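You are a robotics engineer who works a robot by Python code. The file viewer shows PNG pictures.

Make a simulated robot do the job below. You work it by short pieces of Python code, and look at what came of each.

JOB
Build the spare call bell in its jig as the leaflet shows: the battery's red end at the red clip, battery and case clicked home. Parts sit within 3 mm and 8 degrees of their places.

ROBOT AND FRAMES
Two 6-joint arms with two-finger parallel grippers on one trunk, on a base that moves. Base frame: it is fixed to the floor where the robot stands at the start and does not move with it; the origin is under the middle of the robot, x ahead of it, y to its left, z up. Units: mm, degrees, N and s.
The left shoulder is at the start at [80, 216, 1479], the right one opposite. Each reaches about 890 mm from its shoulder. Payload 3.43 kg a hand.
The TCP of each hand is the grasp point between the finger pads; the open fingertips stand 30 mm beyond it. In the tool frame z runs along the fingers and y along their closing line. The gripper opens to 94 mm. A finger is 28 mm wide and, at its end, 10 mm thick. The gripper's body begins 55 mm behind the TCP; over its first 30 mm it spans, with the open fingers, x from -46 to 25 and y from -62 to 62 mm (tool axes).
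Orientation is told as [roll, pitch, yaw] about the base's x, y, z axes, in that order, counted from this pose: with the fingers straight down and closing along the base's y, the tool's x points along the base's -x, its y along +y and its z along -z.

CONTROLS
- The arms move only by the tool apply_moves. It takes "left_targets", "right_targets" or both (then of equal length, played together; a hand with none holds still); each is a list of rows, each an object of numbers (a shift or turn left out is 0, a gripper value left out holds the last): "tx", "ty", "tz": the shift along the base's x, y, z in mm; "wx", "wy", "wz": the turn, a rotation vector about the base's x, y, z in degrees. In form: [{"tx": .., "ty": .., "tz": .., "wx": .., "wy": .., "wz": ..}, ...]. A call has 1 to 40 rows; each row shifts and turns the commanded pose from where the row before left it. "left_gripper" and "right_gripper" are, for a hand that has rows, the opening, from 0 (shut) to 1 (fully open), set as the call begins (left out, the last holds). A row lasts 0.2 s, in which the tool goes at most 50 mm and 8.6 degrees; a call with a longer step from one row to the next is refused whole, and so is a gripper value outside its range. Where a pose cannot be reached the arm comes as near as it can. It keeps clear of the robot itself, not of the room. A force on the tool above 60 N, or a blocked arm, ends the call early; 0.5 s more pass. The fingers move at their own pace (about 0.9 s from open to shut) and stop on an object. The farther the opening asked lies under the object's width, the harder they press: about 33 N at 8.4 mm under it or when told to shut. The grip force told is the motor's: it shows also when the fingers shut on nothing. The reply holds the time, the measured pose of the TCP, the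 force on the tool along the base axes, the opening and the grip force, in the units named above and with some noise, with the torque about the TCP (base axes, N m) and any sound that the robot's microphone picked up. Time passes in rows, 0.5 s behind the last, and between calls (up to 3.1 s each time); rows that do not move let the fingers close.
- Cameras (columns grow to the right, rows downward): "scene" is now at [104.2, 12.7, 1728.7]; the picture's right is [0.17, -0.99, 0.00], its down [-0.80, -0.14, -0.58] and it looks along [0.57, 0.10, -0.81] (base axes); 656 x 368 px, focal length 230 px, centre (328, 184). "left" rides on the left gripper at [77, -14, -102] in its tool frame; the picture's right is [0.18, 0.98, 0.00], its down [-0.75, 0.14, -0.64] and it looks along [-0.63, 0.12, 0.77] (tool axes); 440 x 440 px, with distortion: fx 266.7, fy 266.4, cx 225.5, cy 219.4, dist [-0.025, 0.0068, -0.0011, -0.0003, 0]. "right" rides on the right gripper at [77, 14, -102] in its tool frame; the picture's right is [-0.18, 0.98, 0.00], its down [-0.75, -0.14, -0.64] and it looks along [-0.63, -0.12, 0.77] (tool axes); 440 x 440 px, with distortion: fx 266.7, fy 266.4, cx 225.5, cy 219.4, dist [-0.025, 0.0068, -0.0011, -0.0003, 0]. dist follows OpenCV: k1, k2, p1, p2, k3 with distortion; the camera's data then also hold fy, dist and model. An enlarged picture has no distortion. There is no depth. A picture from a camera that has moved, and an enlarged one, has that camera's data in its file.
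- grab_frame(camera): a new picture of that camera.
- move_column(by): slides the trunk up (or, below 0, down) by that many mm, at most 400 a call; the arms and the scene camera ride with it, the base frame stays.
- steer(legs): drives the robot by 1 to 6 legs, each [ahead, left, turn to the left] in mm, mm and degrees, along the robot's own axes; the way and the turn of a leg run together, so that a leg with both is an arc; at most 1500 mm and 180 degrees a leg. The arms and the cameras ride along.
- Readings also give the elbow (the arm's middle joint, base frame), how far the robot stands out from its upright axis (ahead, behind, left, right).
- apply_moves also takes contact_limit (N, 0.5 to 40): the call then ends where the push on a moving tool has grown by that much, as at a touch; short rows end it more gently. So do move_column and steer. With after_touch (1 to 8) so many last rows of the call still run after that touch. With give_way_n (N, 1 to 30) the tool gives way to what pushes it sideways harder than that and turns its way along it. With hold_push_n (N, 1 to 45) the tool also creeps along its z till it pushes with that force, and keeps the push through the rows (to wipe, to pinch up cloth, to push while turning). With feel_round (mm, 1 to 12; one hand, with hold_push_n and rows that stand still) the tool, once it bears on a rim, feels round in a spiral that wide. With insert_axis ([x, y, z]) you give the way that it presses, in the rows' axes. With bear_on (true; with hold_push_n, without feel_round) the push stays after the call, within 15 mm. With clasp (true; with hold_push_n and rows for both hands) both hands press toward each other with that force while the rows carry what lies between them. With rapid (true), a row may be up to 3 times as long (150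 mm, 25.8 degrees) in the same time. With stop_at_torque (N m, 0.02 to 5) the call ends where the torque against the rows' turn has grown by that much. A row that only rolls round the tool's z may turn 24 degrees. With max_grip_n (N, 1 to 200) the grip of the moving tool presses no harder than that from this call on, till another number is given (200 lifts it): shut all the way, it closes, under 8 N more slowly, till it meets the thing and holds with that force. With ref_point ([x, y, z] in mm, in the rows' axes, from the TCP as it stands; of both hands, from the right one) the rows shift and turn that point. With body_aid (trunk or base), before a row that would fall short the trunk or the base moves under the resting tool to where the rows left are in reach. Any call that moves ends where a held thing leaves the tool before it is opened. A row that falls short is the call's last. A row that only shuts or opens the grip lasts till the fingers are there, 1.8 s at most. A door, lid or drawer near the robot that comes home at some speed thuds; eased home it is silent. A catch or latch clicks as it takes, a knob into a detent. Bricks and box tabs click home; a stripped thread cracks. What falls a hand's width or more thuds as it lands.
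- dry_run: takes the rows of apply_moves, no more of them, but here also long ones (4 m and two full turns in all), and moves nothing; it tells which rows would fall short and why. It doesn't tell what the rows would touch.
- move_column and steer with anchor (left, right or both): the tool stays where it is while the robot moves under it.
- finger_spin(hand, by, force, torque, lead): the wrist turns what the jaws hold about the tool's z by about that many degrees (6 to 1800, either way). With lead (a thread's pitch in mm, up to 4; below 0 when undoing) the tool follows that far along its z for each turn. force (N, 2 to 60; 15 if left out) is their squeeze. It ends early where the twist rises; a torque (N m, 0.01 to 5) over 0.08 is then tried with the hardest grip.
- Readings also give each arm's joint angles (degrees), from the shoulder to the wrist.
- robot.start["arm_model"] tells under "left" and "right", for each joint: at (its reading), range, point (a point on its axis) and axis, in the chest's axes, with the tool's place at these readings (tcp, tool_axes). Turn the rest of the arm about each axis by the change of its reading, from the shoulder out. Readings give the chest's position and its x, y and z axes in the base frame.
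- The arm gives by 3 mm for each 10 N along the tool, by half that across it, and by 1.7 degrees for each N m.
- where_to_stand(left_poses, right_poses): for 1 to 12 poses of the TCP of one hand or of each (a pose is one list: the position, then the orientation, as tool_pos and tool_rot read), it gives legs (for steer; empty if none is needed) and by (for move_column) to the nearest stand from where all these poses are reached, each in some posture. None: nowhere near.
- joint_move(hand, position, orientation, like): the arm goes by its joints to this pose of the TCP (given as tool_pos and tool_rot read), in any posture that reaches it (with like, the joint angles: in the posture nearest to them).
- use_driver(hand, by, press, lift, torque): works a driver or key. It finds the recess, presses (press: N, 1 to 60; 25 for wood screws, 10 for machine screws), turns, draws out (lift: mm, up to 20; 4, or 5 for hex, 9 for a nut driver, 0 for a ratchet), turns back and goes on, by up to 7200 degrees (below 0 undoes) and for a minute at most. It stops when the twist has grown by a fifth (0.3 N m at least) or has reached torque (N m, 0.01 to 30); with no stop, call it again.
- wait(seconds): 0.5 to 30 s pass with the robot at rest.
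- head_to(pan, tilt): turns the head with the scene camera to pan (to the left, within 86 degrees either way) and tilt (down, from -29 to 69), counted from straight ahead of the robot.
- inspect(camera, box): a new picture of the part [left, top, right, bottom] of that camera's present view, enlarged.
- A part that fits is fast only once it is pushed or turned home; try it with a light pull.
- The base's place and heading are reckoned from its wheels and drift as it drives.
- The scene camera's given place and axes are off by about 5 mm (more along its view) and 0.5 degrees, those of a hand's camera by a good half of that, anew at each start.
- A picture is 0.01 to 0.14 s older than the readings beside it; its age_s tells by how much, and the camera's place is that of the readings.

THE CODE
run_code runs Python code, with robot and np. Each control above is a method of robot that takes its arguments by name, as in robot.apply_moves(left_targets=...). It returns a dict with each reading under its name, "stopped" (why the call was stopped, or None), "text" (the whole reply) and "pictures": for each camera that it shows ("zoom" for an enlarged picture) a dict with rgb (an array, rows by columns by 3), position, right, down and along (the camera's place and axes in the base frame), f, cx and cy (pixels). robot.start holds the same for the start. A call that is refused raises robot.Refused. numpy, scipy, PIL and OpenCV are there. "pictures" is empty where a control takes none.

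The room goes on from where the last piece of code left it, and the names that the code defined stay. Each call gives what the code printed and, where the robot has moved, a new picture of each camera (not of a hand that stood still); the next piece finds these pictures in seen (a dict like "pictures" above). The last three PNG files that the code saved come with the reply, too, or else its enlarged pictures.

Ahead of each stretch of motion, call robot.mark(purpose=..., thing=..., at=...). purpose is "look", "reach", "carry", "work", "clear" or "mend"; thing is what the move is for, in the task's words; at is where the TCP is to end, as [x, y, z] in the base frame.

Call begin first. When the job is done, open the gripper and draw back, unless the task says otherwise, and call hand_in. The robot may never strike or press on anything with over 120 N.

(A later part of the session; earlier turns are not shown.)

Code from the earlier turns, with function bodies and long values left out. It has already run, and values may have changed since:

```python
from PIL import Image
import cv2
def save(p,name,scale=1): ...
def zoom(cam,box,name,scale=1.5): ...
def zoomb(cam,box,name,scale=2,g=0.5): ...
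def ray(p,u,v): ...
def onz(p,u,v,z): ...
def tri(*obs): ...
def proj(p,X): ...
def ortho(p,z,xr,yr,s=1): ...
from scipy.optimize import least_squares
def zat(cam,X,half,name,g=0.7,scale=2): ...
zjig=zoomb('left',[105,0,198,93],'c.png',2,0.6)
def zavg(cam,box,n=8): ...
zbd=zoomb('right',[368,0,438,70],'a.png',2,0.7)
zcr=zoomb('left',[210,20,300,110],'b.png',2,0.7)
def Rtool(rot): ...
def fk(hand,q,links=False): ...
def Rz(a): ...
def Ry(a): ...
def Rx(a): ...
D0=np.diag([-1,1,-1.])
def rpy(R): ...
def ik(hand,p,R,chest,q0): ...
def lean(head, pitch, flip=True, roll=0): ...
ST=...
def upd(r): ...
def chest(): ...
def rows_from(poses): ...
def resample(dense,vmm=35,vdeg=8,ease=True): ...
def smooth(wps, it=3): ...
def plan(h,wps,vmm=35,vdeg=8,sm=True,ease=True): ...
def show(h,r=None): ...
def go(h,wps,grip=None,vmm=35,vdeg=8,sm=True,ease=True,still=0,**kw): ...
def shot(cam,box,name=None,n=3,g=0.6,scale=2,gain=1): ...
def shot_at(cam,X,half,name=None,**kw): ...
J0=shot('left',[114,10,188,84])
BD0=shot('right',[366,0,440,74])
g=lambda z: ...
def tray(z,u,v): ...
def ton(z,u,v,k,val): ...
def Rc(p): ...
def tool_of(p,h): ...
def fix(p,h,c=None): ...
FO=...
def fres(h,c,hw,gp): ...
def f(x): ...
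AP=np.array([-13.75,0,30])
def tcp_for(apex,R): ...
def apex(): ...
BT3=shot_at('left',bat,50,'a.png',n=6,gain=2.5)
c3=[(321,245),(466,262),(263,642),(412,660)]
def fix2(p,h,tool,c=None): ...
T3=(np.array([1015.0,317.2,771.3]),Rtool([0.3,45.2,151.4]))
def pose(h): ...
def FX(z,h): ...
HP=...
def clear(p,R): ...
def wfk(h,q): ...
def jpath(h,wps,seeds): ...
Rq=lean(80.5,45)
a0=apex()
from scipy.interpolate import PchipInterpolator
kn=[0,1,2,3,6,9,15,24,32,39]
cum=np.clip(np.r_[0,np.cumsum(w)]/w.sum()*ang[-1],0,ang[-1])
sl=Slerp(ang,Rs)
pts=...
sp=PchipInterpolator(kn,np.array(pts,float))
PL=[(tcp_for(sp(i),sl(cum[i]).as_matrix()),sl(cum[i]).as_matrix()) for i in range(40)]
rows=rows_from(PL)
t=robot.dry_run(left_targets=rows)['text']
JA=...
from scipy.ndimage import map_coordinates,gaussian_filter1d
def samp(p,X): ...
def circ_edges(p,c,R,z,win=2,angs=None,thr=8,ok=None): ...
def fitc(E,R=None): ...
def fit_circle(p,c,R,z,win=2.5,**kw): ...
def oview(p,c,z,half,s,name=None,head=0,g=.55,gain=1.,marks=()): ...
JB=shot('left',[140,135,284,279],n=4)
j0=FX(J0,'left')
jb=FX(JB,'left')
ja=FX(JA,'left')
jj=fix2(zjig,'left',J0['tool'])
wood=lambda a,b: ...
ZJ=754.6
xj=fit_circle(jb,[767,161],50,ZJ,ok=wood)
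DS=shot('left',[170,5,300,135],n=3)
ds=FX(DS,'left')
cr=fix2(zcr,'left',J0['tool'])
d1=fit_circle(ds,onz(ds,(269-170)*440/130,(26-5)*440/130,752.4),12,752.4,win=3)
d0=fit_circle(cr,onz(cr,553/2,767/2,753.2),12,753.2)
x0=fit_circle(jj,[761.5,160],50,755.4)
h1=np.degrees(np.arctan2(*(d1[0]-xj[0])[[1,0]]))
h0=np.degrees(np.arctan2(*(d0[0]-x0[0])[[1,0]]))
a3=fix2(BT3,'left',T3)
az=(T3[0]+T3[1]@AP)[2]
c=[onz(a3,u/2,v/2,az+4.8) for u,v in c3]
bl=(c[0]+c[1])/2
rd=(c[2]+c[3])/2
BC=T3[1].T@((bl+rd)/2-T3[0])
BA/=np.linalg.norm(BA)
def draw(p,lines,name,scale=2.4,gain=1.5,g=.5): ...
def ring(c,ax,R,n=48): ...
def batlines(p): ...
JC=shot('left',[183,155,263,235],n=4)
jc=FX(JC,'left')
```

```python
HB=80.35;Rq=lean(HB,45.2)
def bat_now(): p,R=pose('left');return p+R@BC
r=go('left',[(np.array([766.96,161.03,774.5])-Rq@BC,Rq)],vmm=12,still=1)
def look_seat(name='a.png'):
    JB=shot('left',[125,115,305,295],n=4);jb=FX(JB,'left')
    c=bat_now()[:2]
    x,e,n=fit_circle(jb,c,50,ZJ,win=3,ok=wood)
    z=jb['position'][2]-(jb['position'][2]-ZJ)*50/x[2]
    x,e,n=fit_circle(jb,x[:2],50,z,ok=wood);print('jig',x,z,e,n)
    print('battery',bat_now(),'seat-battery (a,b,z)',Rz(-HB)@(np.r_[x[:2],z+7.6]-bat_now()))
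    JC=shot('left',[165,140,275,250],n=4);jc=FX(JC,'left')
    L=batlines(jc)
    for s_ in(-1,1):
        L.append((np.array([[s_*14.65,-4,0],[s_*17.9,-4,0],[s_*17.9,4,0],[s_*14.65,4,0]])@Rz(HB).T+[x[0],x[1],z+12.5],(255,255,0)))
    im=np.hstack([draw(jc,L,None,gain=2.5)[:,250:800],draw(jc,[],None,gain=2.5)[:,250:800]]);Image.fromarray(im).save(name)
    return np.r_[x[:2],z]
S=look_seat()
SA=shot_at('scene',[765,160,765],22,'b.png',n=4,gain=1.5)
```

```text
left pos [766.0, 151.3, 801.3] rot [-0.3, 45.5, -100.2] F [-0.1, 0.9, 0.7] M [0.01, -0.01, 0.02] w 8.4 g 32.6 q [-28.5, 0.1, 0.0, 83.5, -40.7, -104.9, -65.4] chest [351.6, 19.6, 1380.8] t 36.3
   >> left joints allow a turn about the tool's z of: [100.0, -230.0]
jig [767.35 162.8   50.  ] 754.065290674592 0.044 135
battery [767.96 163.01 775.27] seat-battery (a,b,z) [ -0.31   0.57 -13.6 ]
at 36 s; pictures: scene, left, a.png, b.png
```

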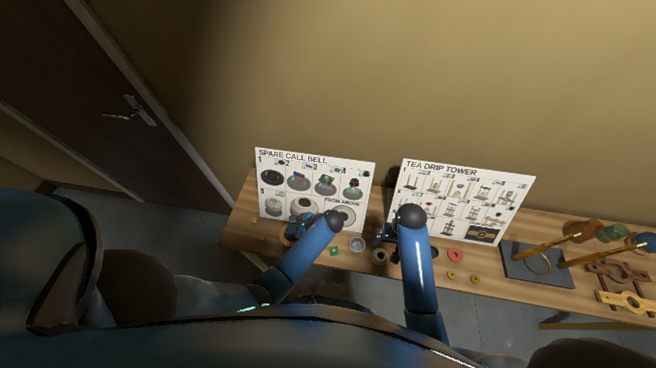

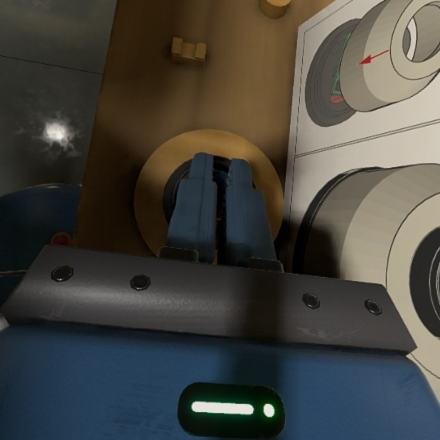

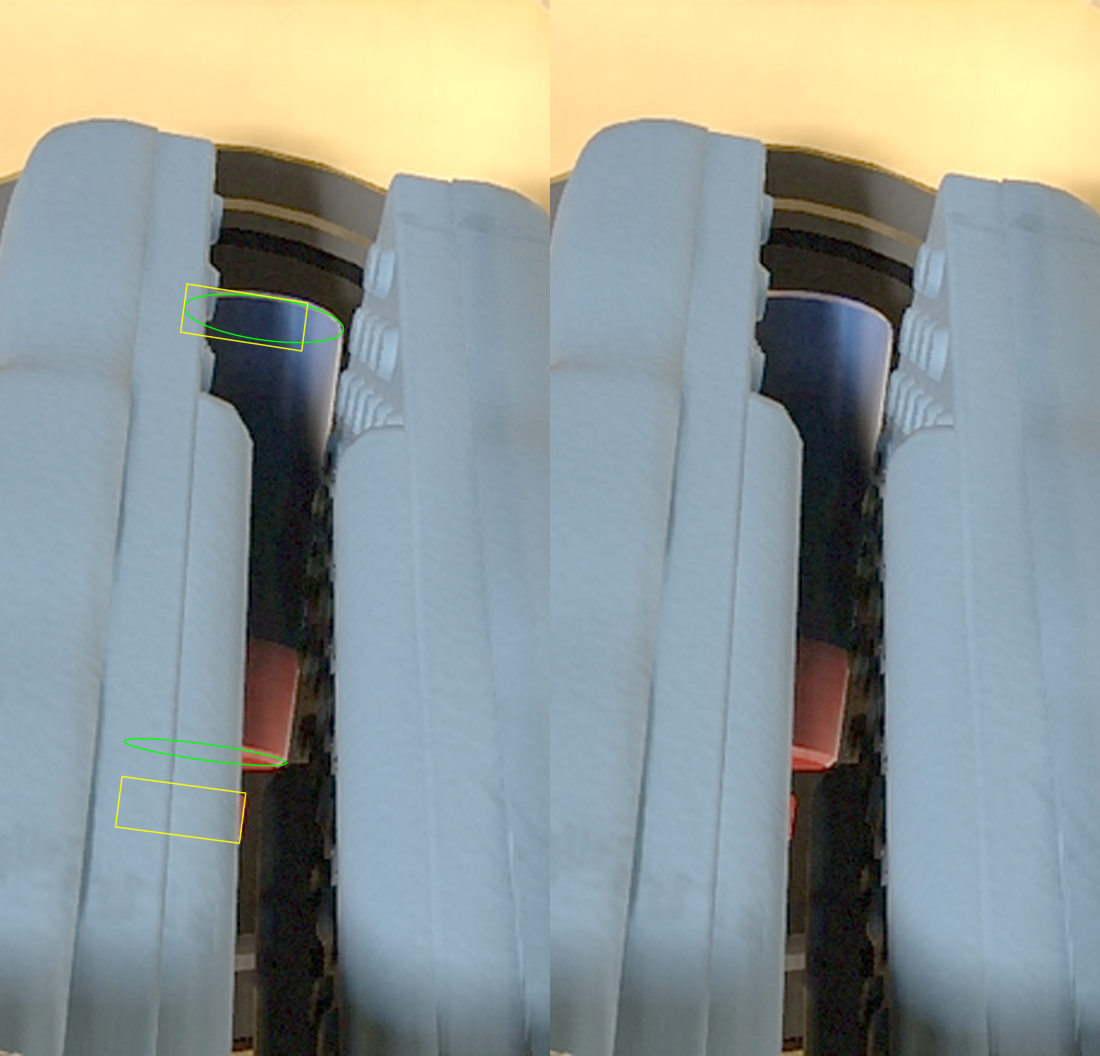

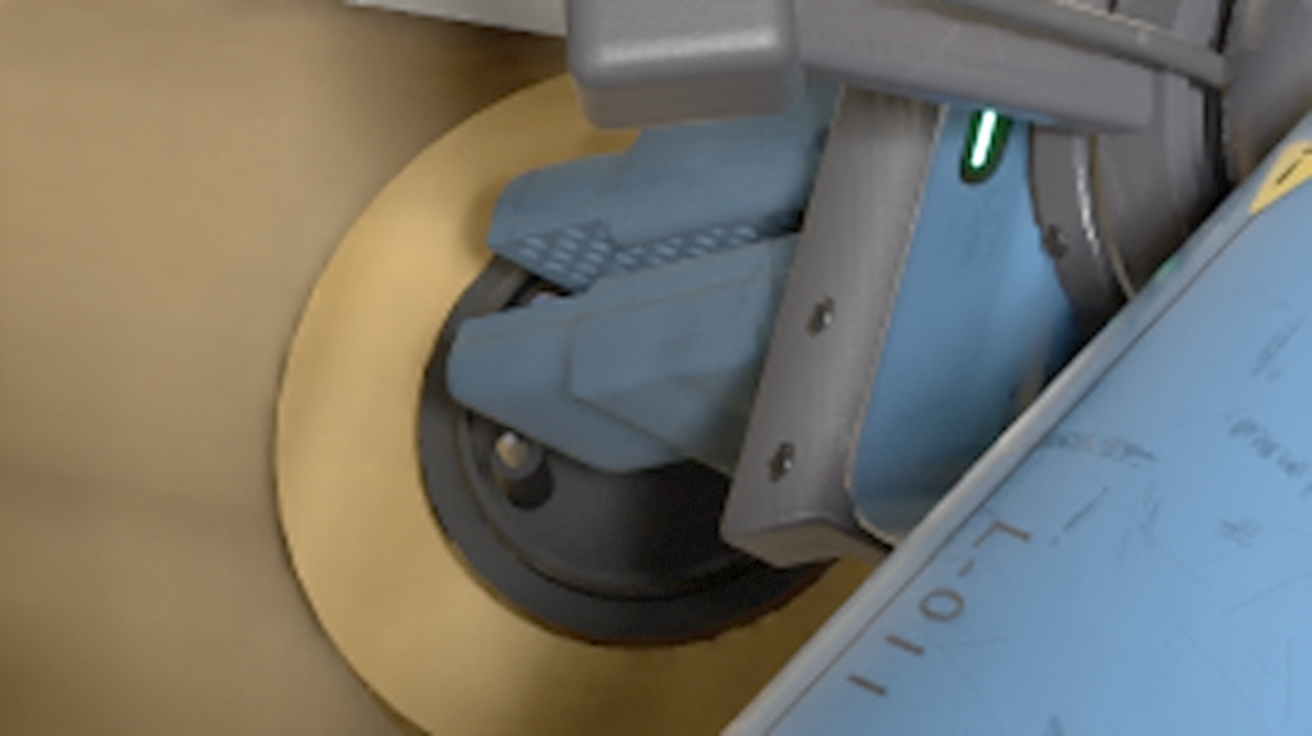

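```python
p0,R0=pose('left');R1=Rz(0.35)@R0;b0=bat_now()
PL=[(p0,R0)]+[(np.array([S[0],S[1],b0[2]-1.0-0.8*k])-R1@BC,R1) for k in range(0,16)]
r=upd(robot.apply_moves(left_targets=rows_from(PL),contact_limit=3));show('left',r)
S=look_seat()
SA=shot_at('scene',[765,160,765],22,'b.png',n=4,gain=1.5)
```

```text
left pos [764.7, 150.6, 794.2] rot [-0.3, 45.7, -99.6] F [1.1, 1.6, 0.5] M [0.08, -0.03, -0.02] w 8.4 g 32.3 q [-28.7, 0.6, 0.0, 81.5, -40.2, -104.2, -63.9] chest [351.6, 19.7, 1380.8] t 38.8
   >> left joints allow a turn about the tool's z of: [100.0, -230.0]
   >> stopped in row 10 (left hand): the force on the tool changed by as much as was asked; the commanded pose now lies on the row's line, as far along as the tool got
   STOP stopped in row 10 (left hand): the force on the tool changed by as much as was asked; the commanded pose now lies on the row's line, as far along as the tool got
jig [767.06 163.32  50.  ] 755.5486233890198 0.044 141
battery [766.56 162.42 768.21] seat-battery (a,b,z) [ 0.98 -0.34 -5.06]
at 39 s; pictures: scene, left, a.png, b.png
```

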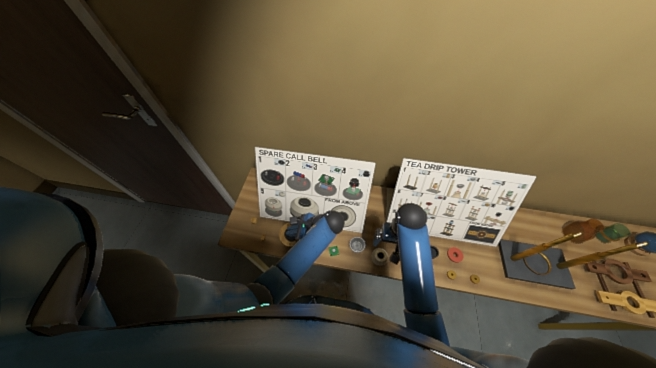

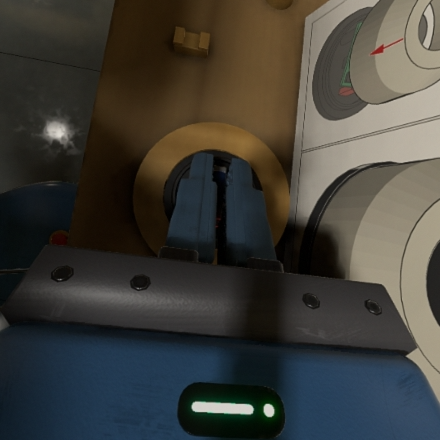

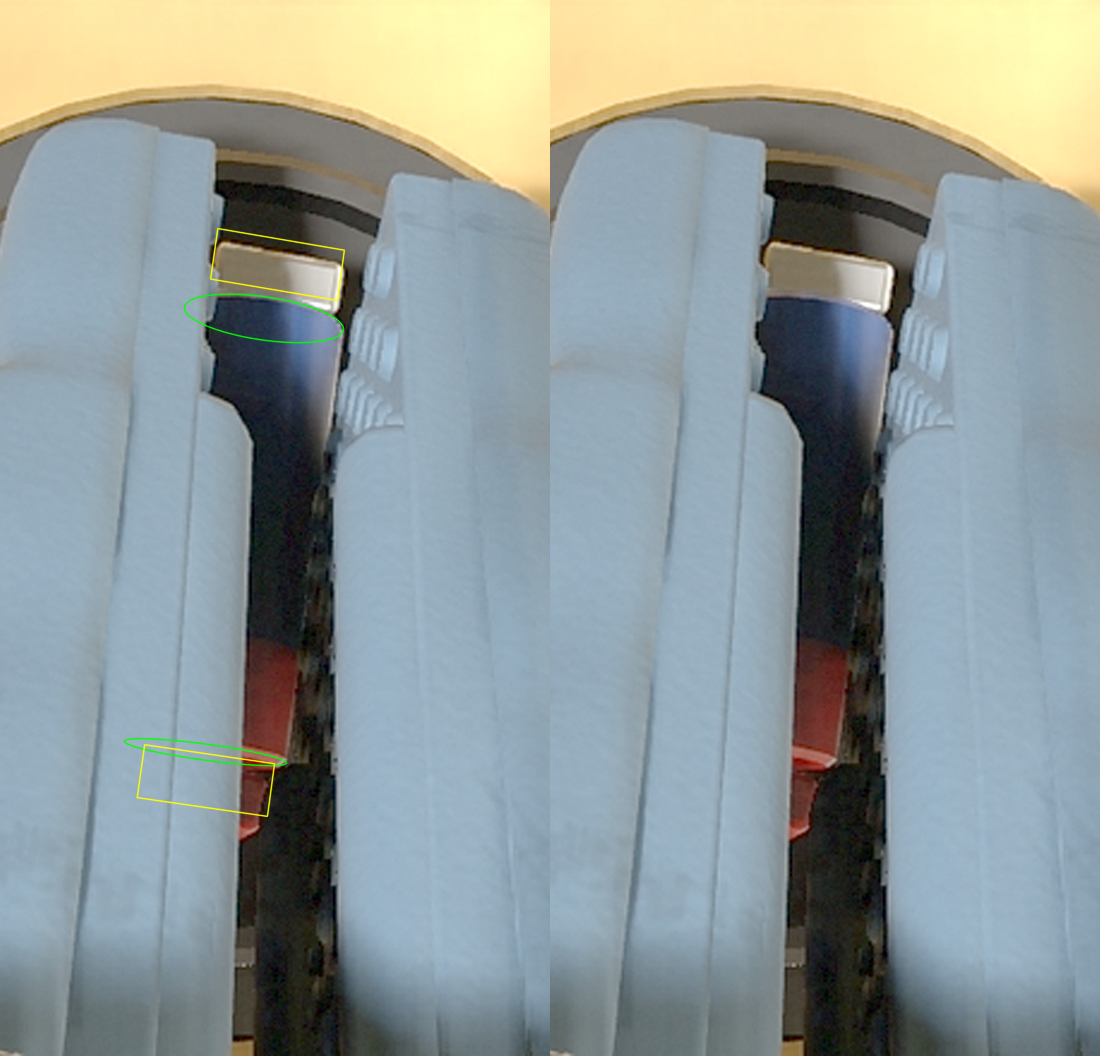

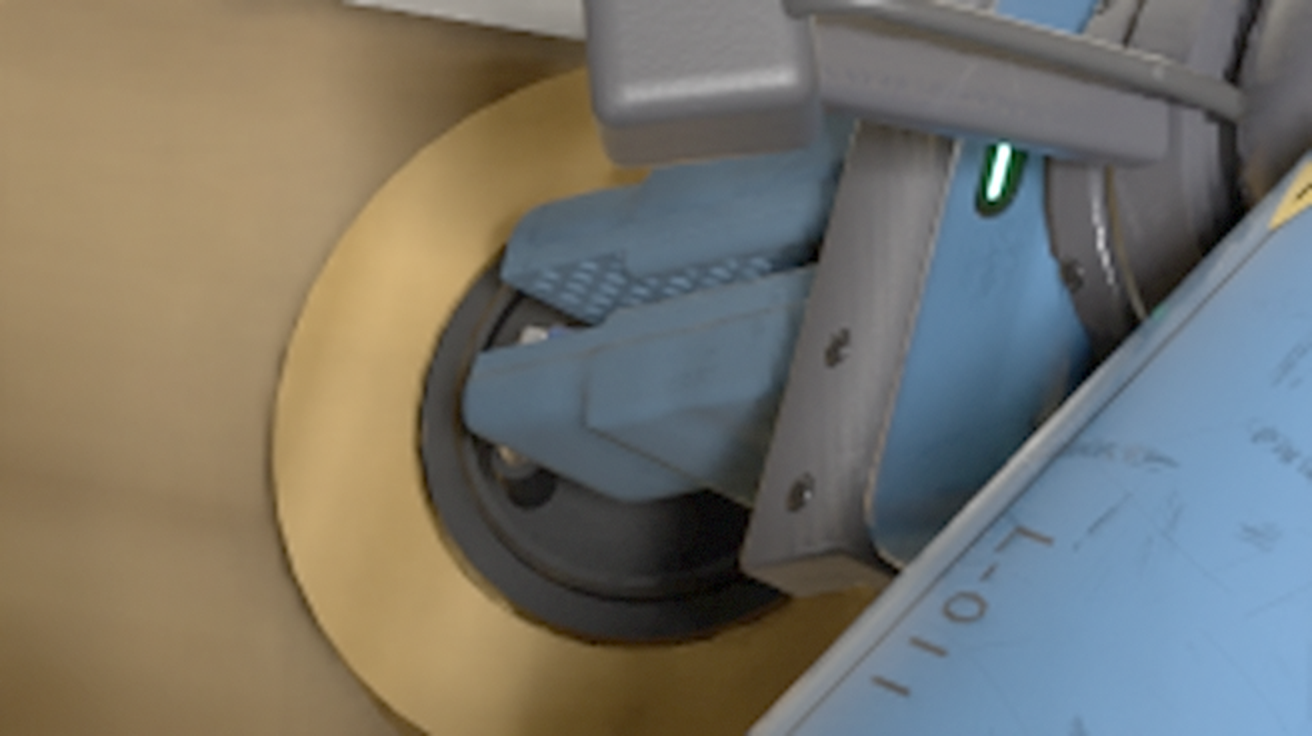

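```python
ea=Rz(HB)[:,0];eb=Rz(HB)[:,1]
def row(d): return dict(tx=float(d[0]),ty=float(d[1]),tz=float(d[2]))
d=ea*0.6-eb*0.2
r=upd(robot.apply_moves(left_targets=[row(d),{'tz':0},{'tz':0},{'tz':0},{'tz':0},{'tz':2},{'tz':4},{'tz':4}],left_gripper=0.145));show('left',r)
S=look_seat()
SA=shot_at('scene',[765,160,765],22,'b.png',n=4,gain=1.5)
```

```text
left pos [764.9, 149.6, 805.1] rot [-0.3, 45.7, -99.6] F [1.2, -0.6, 0.2] M [0.01, 0.0, 0.01] w 13.9 g 0.1 q [-28.6, 0.1, 0.0, 84.2, -40.6, -105.7, -65.4] chest [351.4, 19.6, 1380.8] t 41.5
   >> left joints allow a turn about the tool's z of: [100.0, -230.0]
jig [767.56 161.5   50.  ] 755.5003567010622 0.037 129
battery [766.76 161.42 779.11] seat-battery (a,b,z) [  0.21  -0.78 -16.01]
at 42 s; pictures: scene, left, a.png, b.png
```

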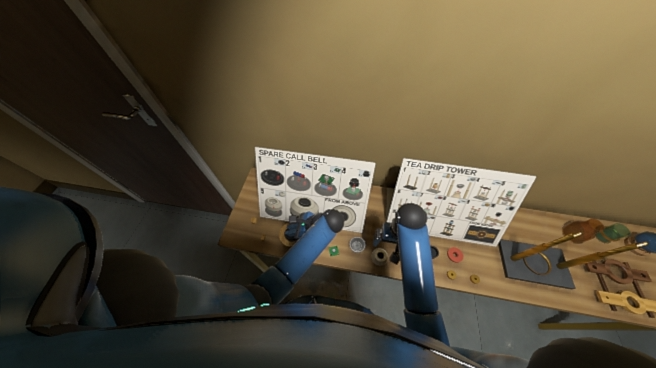

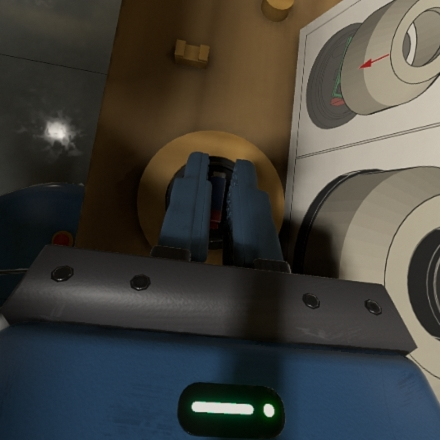

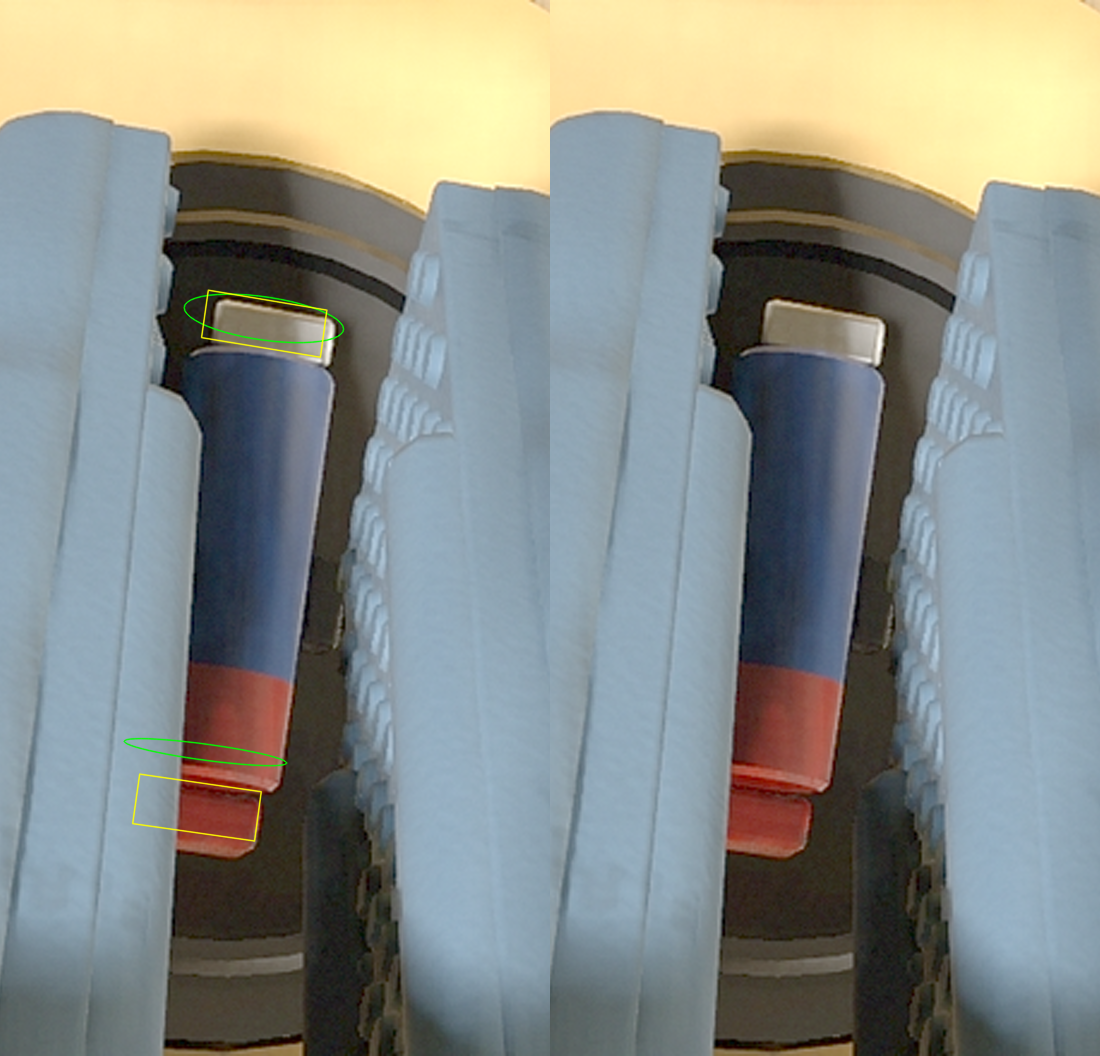

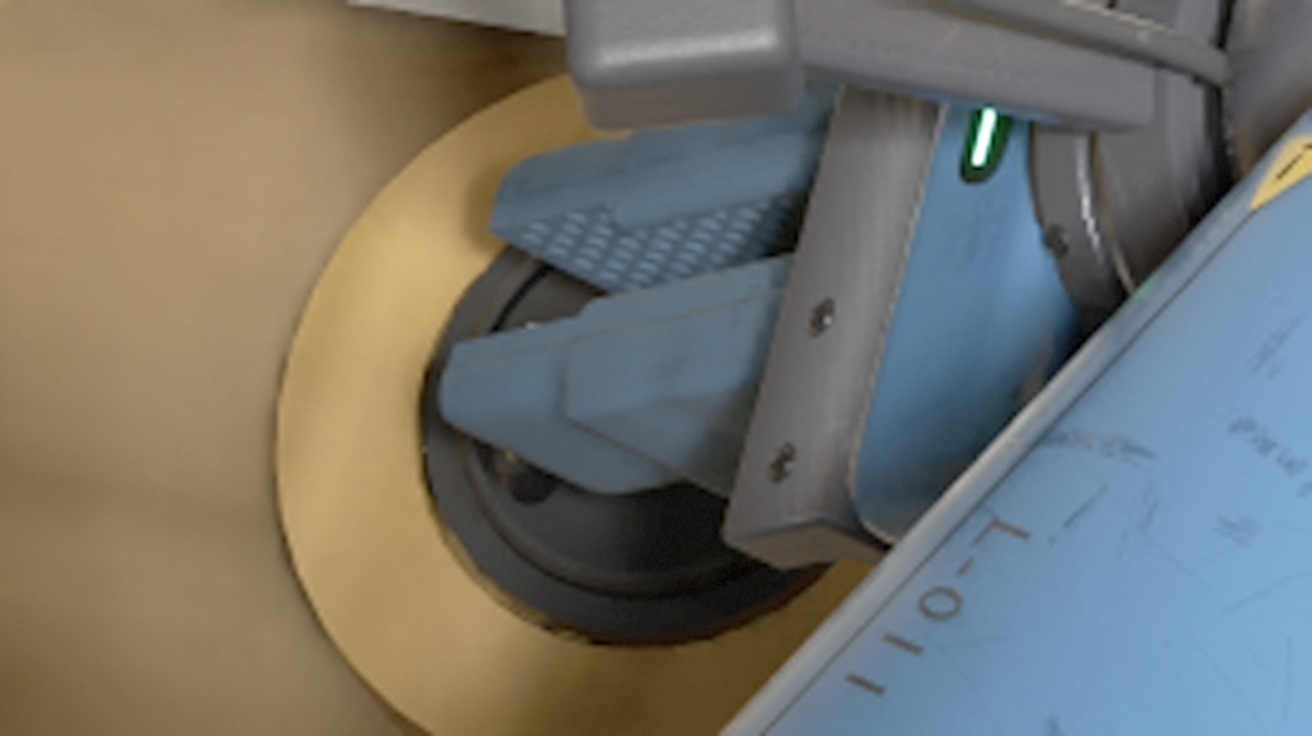

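```python
JD=shot('left',[155,145,275,265],'a.png',n=6,gain=2.5,g=.5,scale=2.5)
JE=shot('left',[180,160,254,234],'b.png',n=6,gain=2.5,g=.5,scale=2.5)
print(r['text'])
```

```text
t: 41.5
left_tool_pos: [764.9, 149.6, 805.1]
left_tool_rot: [-0.3, 45.7, -99.6]
left_ft_force: [1.2, -0.6, 0.2]
left_moment: [0.01, 0.0, 0.01]
left_gripper_width: 13.9
left_grasp_force: 0.1
left_joint angles: [-28.6, 0.1, 0.0, 84.2, -40.6, -105.7, -65.4]
left_elbow: [494.2, 198.8, 1017.1]
right_tool_pos: [703.0, -194.7, 866.4]
right_tool_rot: [0.0, 0.0, -9.3]
right_ft_force: [-0.3, -0.2, 0.1]
right_moment: [0.03, 0.02, 0.04]
right_gripper_width: 93.9
right_grasp_force: 0.0
right_joint angles: [-11.2, -7.1, 0.0, 113.7, 0.0, -106.7, 11.2]
right_elbow: [386.9, -206.3, 1013.3]
left joints allow a turn about the tool's z of: [100.0, -230.0]
trunk travel left (down, up): [-711.0, 129.0]
robot x, y, heading: [352.1, 19.6, -9.2]
stands out: [438.0, 380.0, 328.0, 327.0]
chest position: [351.4, 19.6, 1380.8]
chest axes: [[0.9871, -0.1603, -0.0001], [0.1603, 0.9871, 0.0], [0.0001, 0.0, 1.0]]
head pan, tilt: [9.9, 58.0]
at 42 s; pictures: a.png, b.png
```

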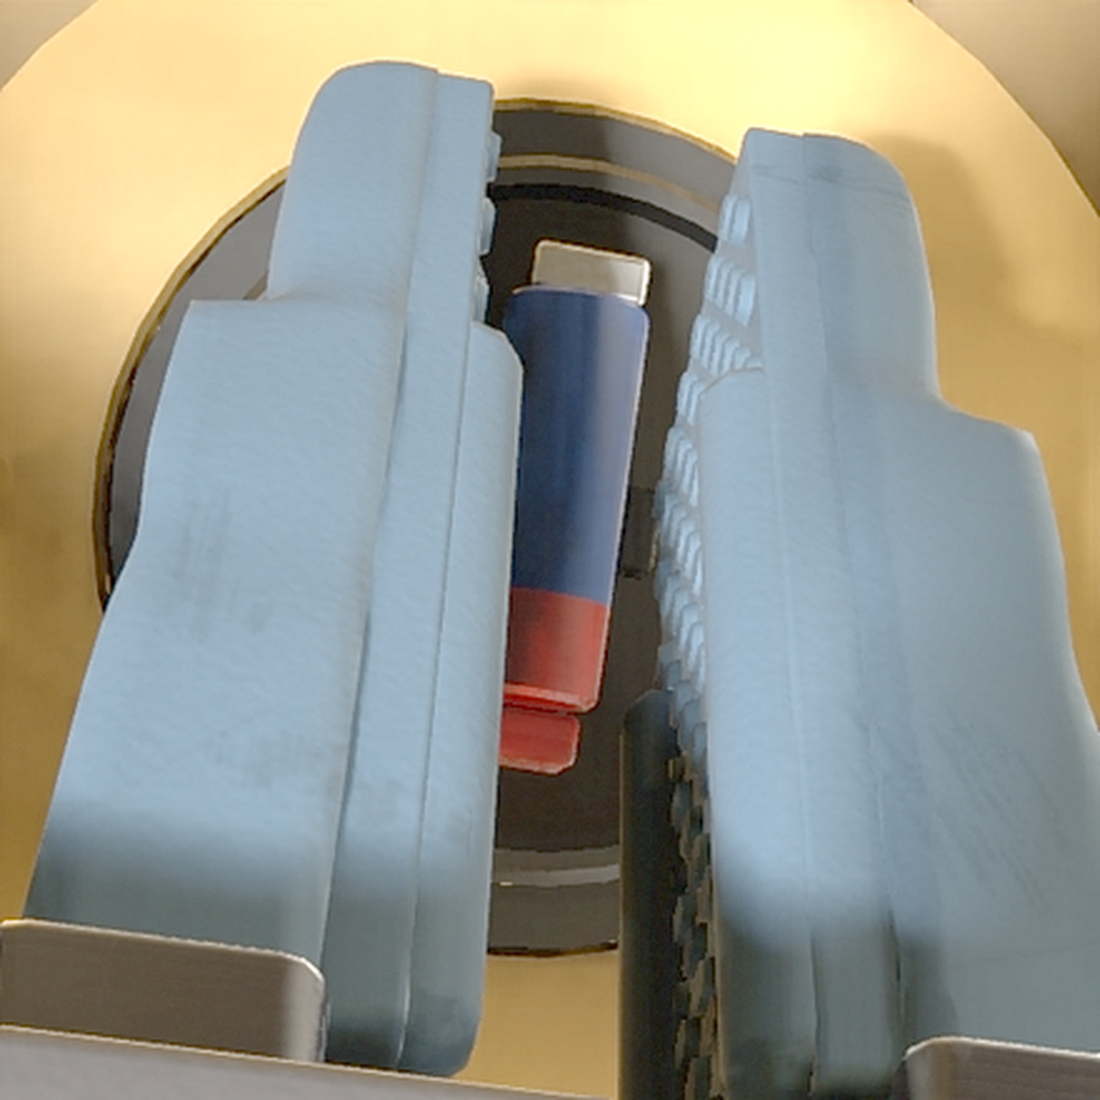

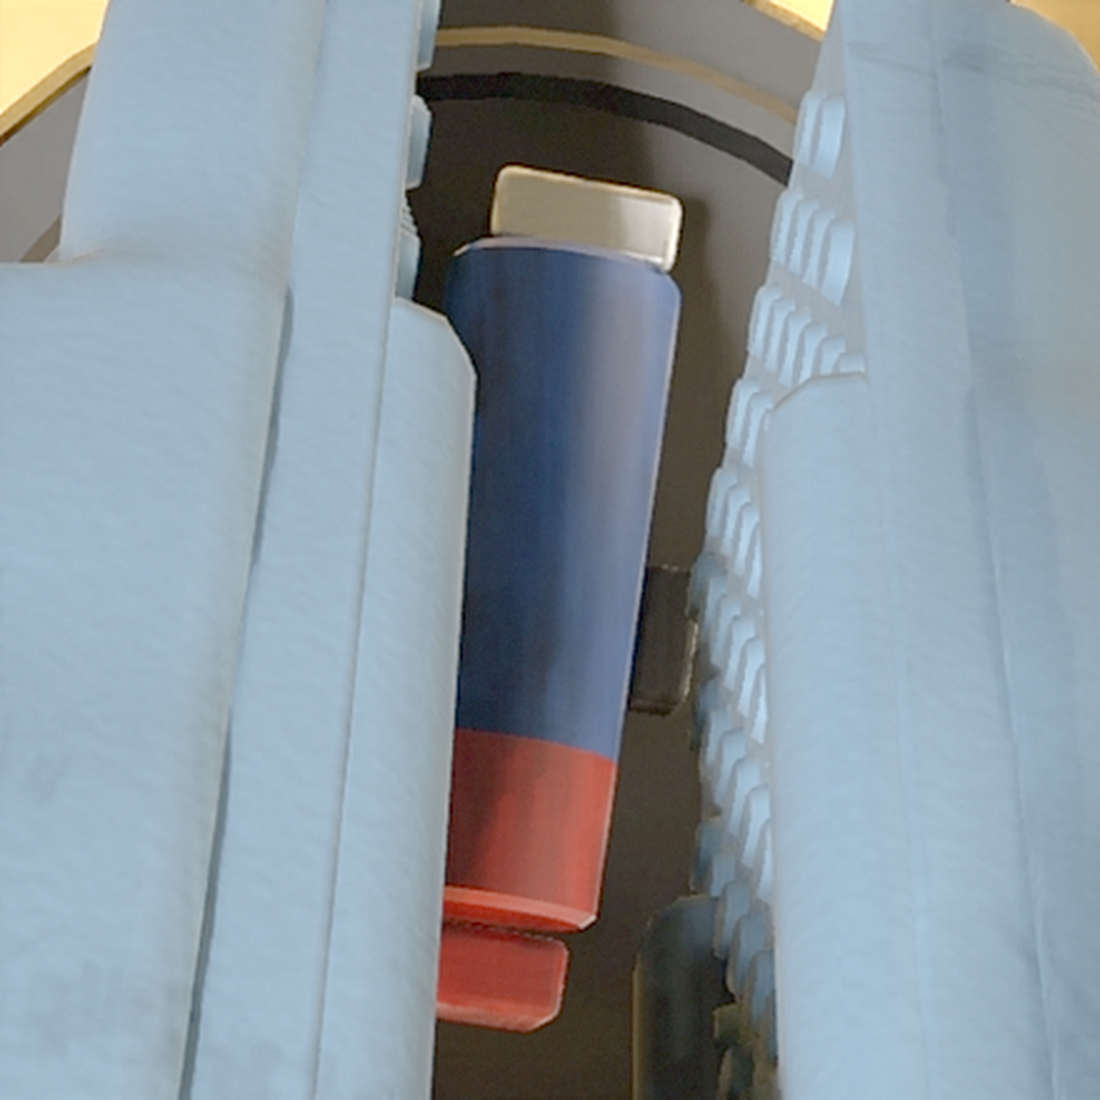

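```python
je=FX(JE,'left')
for zt in(763,766,769,772):
    A=onz(je,680/2.5,290/2.5,zt);B=onz(je,597/2.5,915/2.5,zt)
    print(zt,np.linalg.norm(A-B),Rz(-HB)@((A+B)/2+eb*4.97-S),np.degrees(np.arctan2(*(A-B)[[1,0]])))
print(apex(),Rz(-HB)@(apex()-S))
```

```text
763 27.98558598193046 [ 0.61 -0.61  7.5 ] 80.50182715547697
766 27.492171028695296 [ 0.06 -0.31 10.5 ] 80.50182715547712
769 26.9987560754602 [-0.48 -0.01 13.5 ] 80.50182715547679
772 26.505341122225012 [-1.03  0.28 16.5 ] 80.50182715547693
[766.72 161.33 774.31] [-0.31  0.8  18.81]
at 42 s; pictures: none, as the robot has not moved
```

```python
robot.mark(purpose='work',thing='battery',at=list(pose('left')[0]+[0,0,-7]))
d=ea*0.1-eb*0.8+[0,0,0.3]
r=upd(robot.apply_moves(left_targets=[row(d),{'tz':0},{'tz':0},{'tz':0}]+[{'tz':-0.9}]*16,left_gripper=0,contact_limit=22));show('left',r)
print(Rz(-HB)@(apex()-S))
JD=shot('left',[155,145,275,265],'a.png',n=3,gain=2.5,g=.5,scale=2)
```

```text
left pos [765.6, 148.4, 799.1] rot [0.5, 46.3, -98.9] F [1.0, 2.0, 4.6] M [0.06, -0.02, -0.02] w 0.0 g 25.5 q [-28.8, 0.8, 0.0, 81.8, -41.0, -104.8, -63.8] chest [352.3, 19.7, 1378.3] t 46.6
   >> left joints allow a turn about the tool's z of: [100.0, -230.0]
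   >> heard: snap
   >> stopped in row 20 (left hand): the force on the tool changed by as much as was asked; the commanded pose now lies on the row's line, as far along as the tool got
   STOP stopped in row 20 (left hand): the force on the tool changed by as much as was asked; the commanded pose now lies on the row's line, as far along as the tool got
[-1.05 -0.36 12.93]
at 47 s; pictures: scene, left, a.png
```

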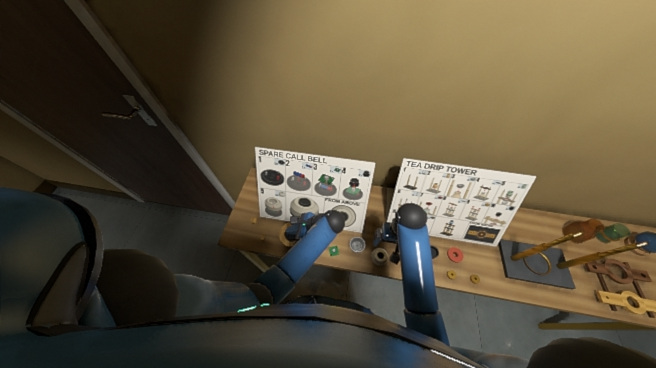

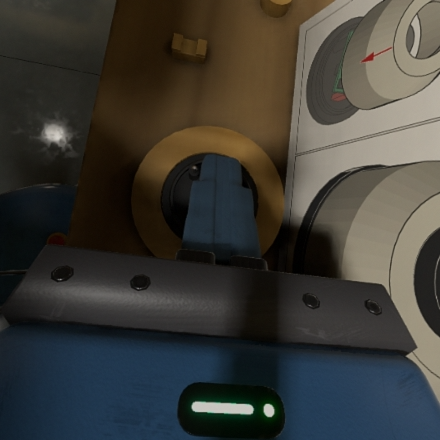

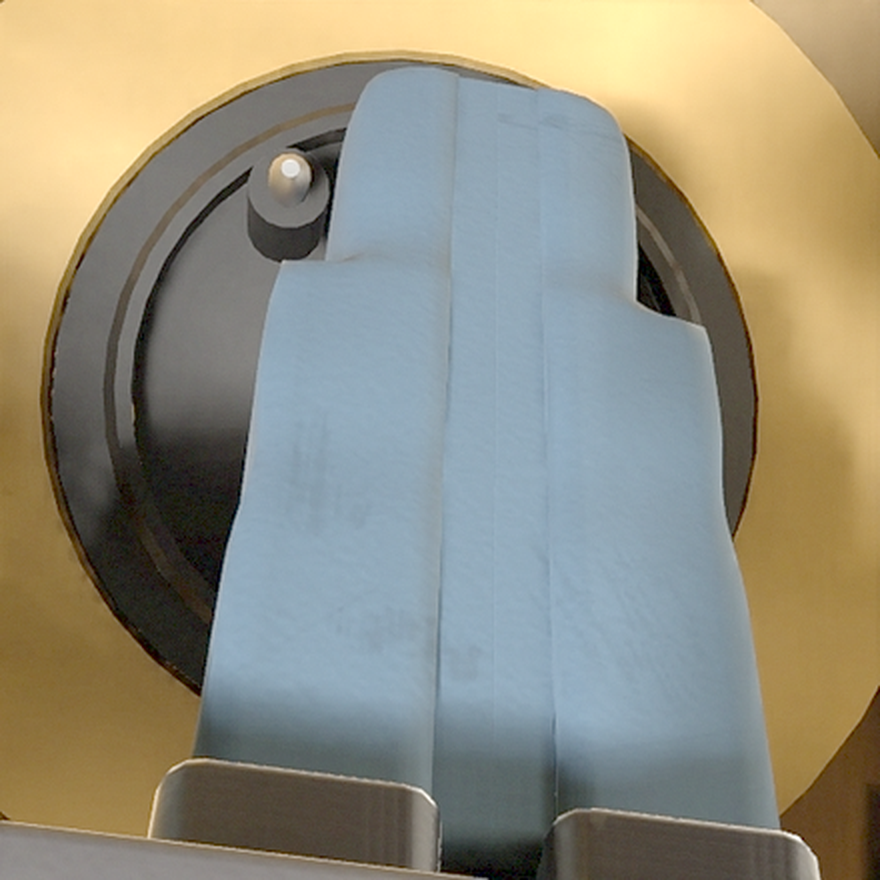

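```python
bd=fix2(zbd,'right',BD0['tool'])
h1=onz(bd,215/2,233/2,741.5);h2=onz(bd,630/2,353/2,741.5);print(h1,h2,np.linalg.norm(h1-h2),np.degrees(np.arctan2(*(h2-h1)[[1,0]])))
brd=(h1+h2)/2+[4,1,0];print(brd)
pL,RL=pose('left')
RLo=lean(80.35,-18)
WL=plan('left',[(pL+[0,3,45],RL),(np.array([775,230,862]),lean(80.35,15)),(np.array([785,318,848]),RLo)],vmm=28,vdeg=7)
Rb=Rz(58)@D0
WR=plan('right',[([brd[0],brd[1]-40,862],Rz(45)@D0),([brd[0],brd[1],810],Rb)],vmm=32,vdeg=8)
WR=[WR[0]]*5+WR
n=max(len(WL),len(WR));WL+=[WL[-1]]*(n-len(WL));WR+=[WR[-1]]*(n-len(WR))
ql=ST['left_joint angles'];qr=ST['right_joint angles']
for (a,A),(b,B) in zip(WL,WR):
    ql,_,ml=ik('left',a,A,chest(),ql);qr,_,mr=ik('right',b,B,chest(),qr)
    XA=a+HP@A.T;XB=b+(HP*[1,-1,1])@B.T
    print(a,clear(a,A),ml,b,clear(b,B),mr,round(np.linalg.norm(XA[:,None]-XB[None],axis=2).min()))
print(robot.dry_run(left_targets=rows_from(WL),right_targets=rows_from(WR))['text'])
```

```text
[692.01 -18.47 741.5 ] [711.92  14.1  741.5 ] 38.17427050221741 58.565849256343235
[705.97  -1.19 741.5 ]
[765.6 148.4 799.1] (34, 31) 9.9 [ 702.8 -194.8  866.6] (114, 100) 8.0 93
[765.6  149.27 812.13] (40, 44) 8.2 [ 702.8 -194.8  866.6] (114, 100) 8.0 94
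[766.3  156.64 836.63] (54, 68) 6.0 [ 702.8 -194.8  866.6] (114, 100) 8.0 106
[768.24 173.38 847.72] (64, 78) 7.4 [ 702.8 -194.8  866.6] (114, 100) 8.0 139
[770.2  189.87 852.86] (71, 83) 9.2 [ 702.8 -194.8  866.6] (114, 100) 8.0 178
[772.16 206.36 856.  ] (74, 86) 10.8 [ 702.8 -194.8  866.6] (114, 100) 8.0 217
[774.13 223.08 857.68] (76, 88) 11.7 [ 703.02 -183.96  866.28] (113, 99) 8.1 246
[776.1  240.02 857.99] (77, 89) 11.8 [ 703.47 -162.27  865.63] (107, 99) 8.2 266
[778.08 257.17 856.88] (77, 89) 11.1 [ 703.92 -140.59  864.98] (106, 98) 8.3 277
[780.05 274.49 854.76] (77, 87) 9.6 [ 704.36 -118.89  864.05] (98, 97) 8.5 289
[782.03 291.88 852.16] (75, 83) 7.5 [704.8  -97.16 862.8 ] (95, 96) 8.7 292
[784.01 309.29 849.39] (74, 80) 5.1 [705.22 -75.36 860.3 ] (96, 93) 9.3 293
[785. 318. 848.] (75, 78) 3.8 [705.61 -53.41 855.5 ] (95, 88) 10.2 283
[785. 318. 848.] (75, 78) 3.8 [705.89 -31.06 844.25] (92, 77) 12.4 263
[785. 318. 848.] (75, 78) 3.8 [705.97 -10.53 822.15] (84, 55) 16.6 245
[785. 318. 848.] (75, 78) 3.8 [705.97  -1.19 810.  ] (79, 43) 18.9 238
every row is in reach
at 47 s; pictures: scene
```

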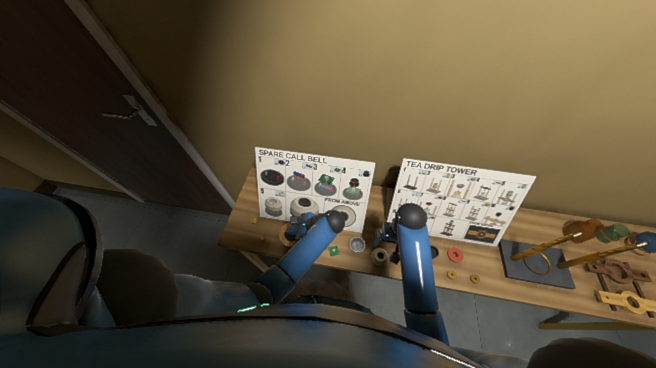

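```python
robot.mark(purpose='reach',thing='circuit board',at=[706,-1,773])
r=upd(robot.apply_moves(left_targets=rows_from(WL)+[{'tx':0}],right_targets=rows_from(WR)+[{'tx':0}],left_gripper=1,right_gripper=0.42));show('left',r);show('right')
JL=shot_at('left',[767,161,762],50,'a.png',n=4,gain=1.3,scale=2.2)
BD1=shot_at('right',[706,-1,742],55,'b.png',n=4,gain=1.2,scale=2.2)
```

```text
left pos [785.2, 319.2, 846.0] rot [-0.2, -18.8, -100.1] F [0.1, 0.4, -0.2] M [-0.01, 0.01, 0.01] w 94.0 g 0.0 q [35.5, 2.4, 0.0, 98.2, 16.1, -111.4, -121.9] chest [352.7, 19.9, 1378.5] t 50.2
   >> left joints allow a turn about the tool's z of: [50.0, -290.0]
   >> right joints allow a turn about the tool's z of: [190.0, -140.0]
right pos [705.9, -0.7, 809.5] rot [0.0, 0.2, 58.2] F [0.2, 0.8, 0.3] M [-0.01, -0.01, 0.0] w 39.5 g 0.0 q [-42.8, 2.5, 0.0, 93.3, -0.1, -96.0, -24.5] chest [352.7, 19.9, 1378.5] t 50.2
at 50 s; pictures: scene, right, left, a.png, b.png
```

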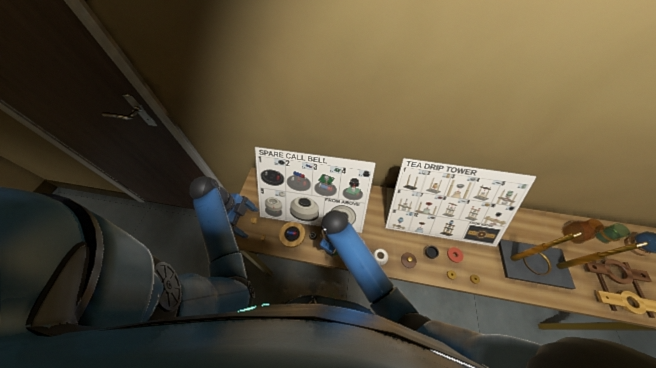

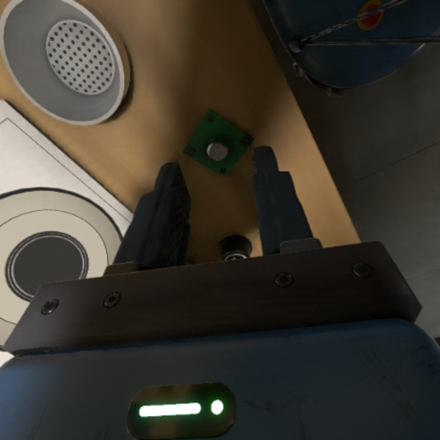

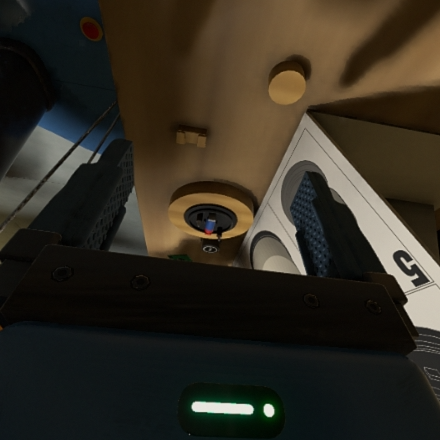

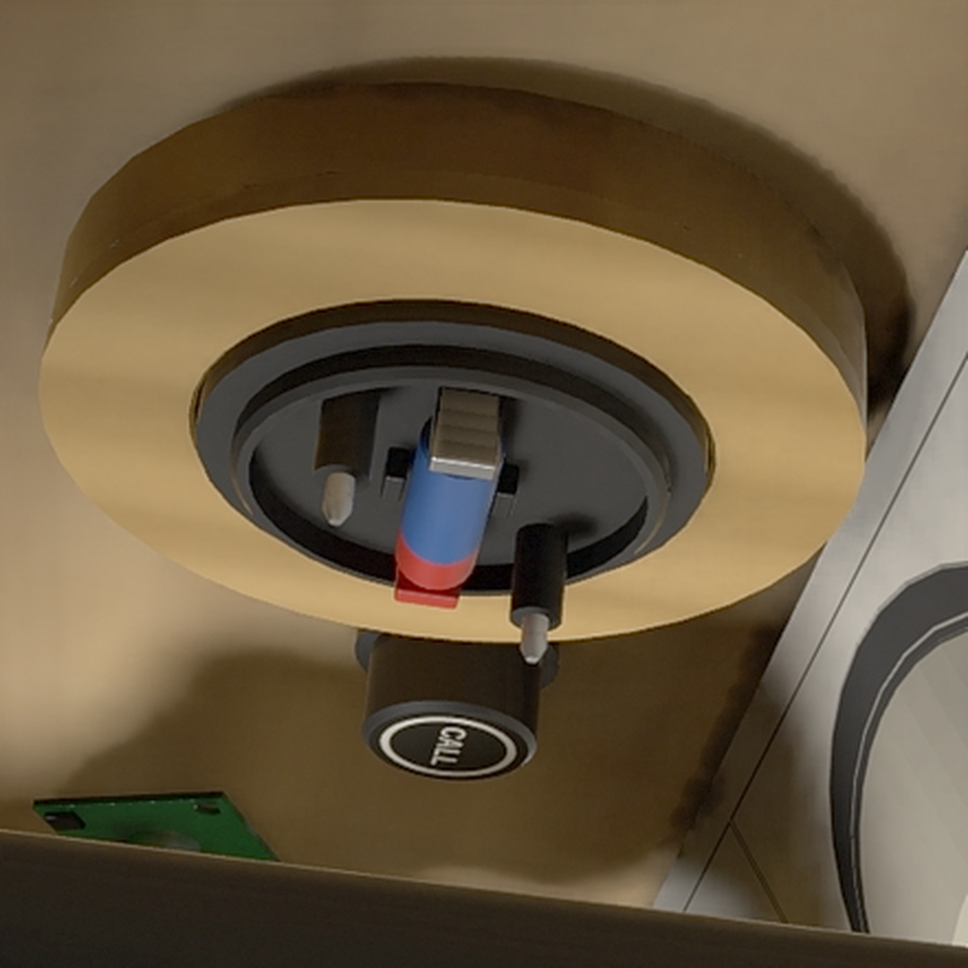

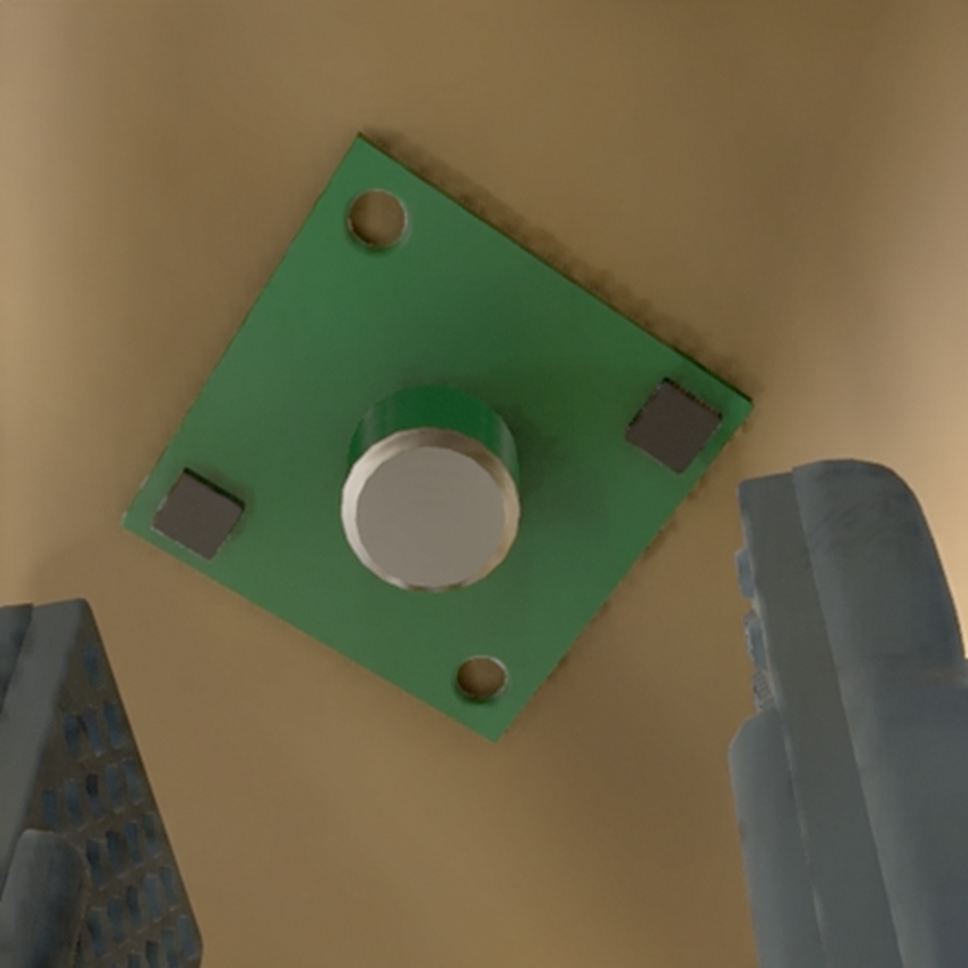

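```python
FO['right']+=[(BD1,86/2.2,597/2.2,1,-1),(BD1,738/2.2,481/2.2,1,1)]
bd=FX(BD1,'right');pt,Rt=bd['tool']
for sx,sy in[(1,-1),(1,1),(-1,-1)]: print(sx,sy,2.2*proj(bd,pt+Rt@np.array([sx*13.75,sy*(39.5/2+.8),30])))
def board_meas(bd,h1,h2,sw,s=2.2,z=741.):
    for _ in range(3):
        A=onz(bd,h1[0]/s,h1[1]/s,z);B=onz(bd,h2[0]/s,h2[1]/s,z);z=bd['position'][2]-(bd['position'][2]-z)*38.18/np.linalg.norm(A-B)
    c=(A+B)/2;hd_=np.degrees(np.arctan2(*(B-A)[[1,0]]))
    if sw is not None:
        o,d=ray(bd,sw[0]/s,sw[1]/s);t=((c-o)[:2]@d[:2])/(d[:2]@d[:2]);print('switch top',o+t*d-c)
    return c,hd_
brd,hbd=board_meas(bd,(378,218),(483,678),(431,516));print(brd,hbd)
cs=[onz(bd,u/2.2,v/2.2,brd[2]) for u,v in[(359,137),(753,405),(496,741),(122,523)]];print([np.linalg.norm(cs[i]-cs[i-1]) for i in range(4)],np.mean(cs,0))
oview(bd,brd,brd[2],27,16,'a.png',head=hbd,marks=[6,19.09-2.2,19.09+2.2])
JL2=shot_at('left',[767,161,764],37,'b.png',n=4,gain=2,scale=2.4);jl=FX(JL,'left')
print('jig L',fit_circle(jl,[767,161],50,755,win=4,ok=wood))
SA=shot_at('scene',[765,160,760],22,'c.png',n=4,gain=1.2)
```

```text
1 -1 [ 85.39 597.62]
1 1 [738.8  482.49]
-1 -1 [201.6  947.63]
switch top [ 0.06 -0.06  9.17]
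[706.02  -3.03 741.83] 58.804137849726416
[np.float64(35.3043497614913), np.float64(35.25561119788835), np.float64(35.26503382096534), np.float64(35.424425330737954)] [706.19  -2.97 741.83]
jig L (array([766.38, 162.35,  49.67]), 0.054, 178)
at 50 s; pictures: a.png, b.png, c.png
```

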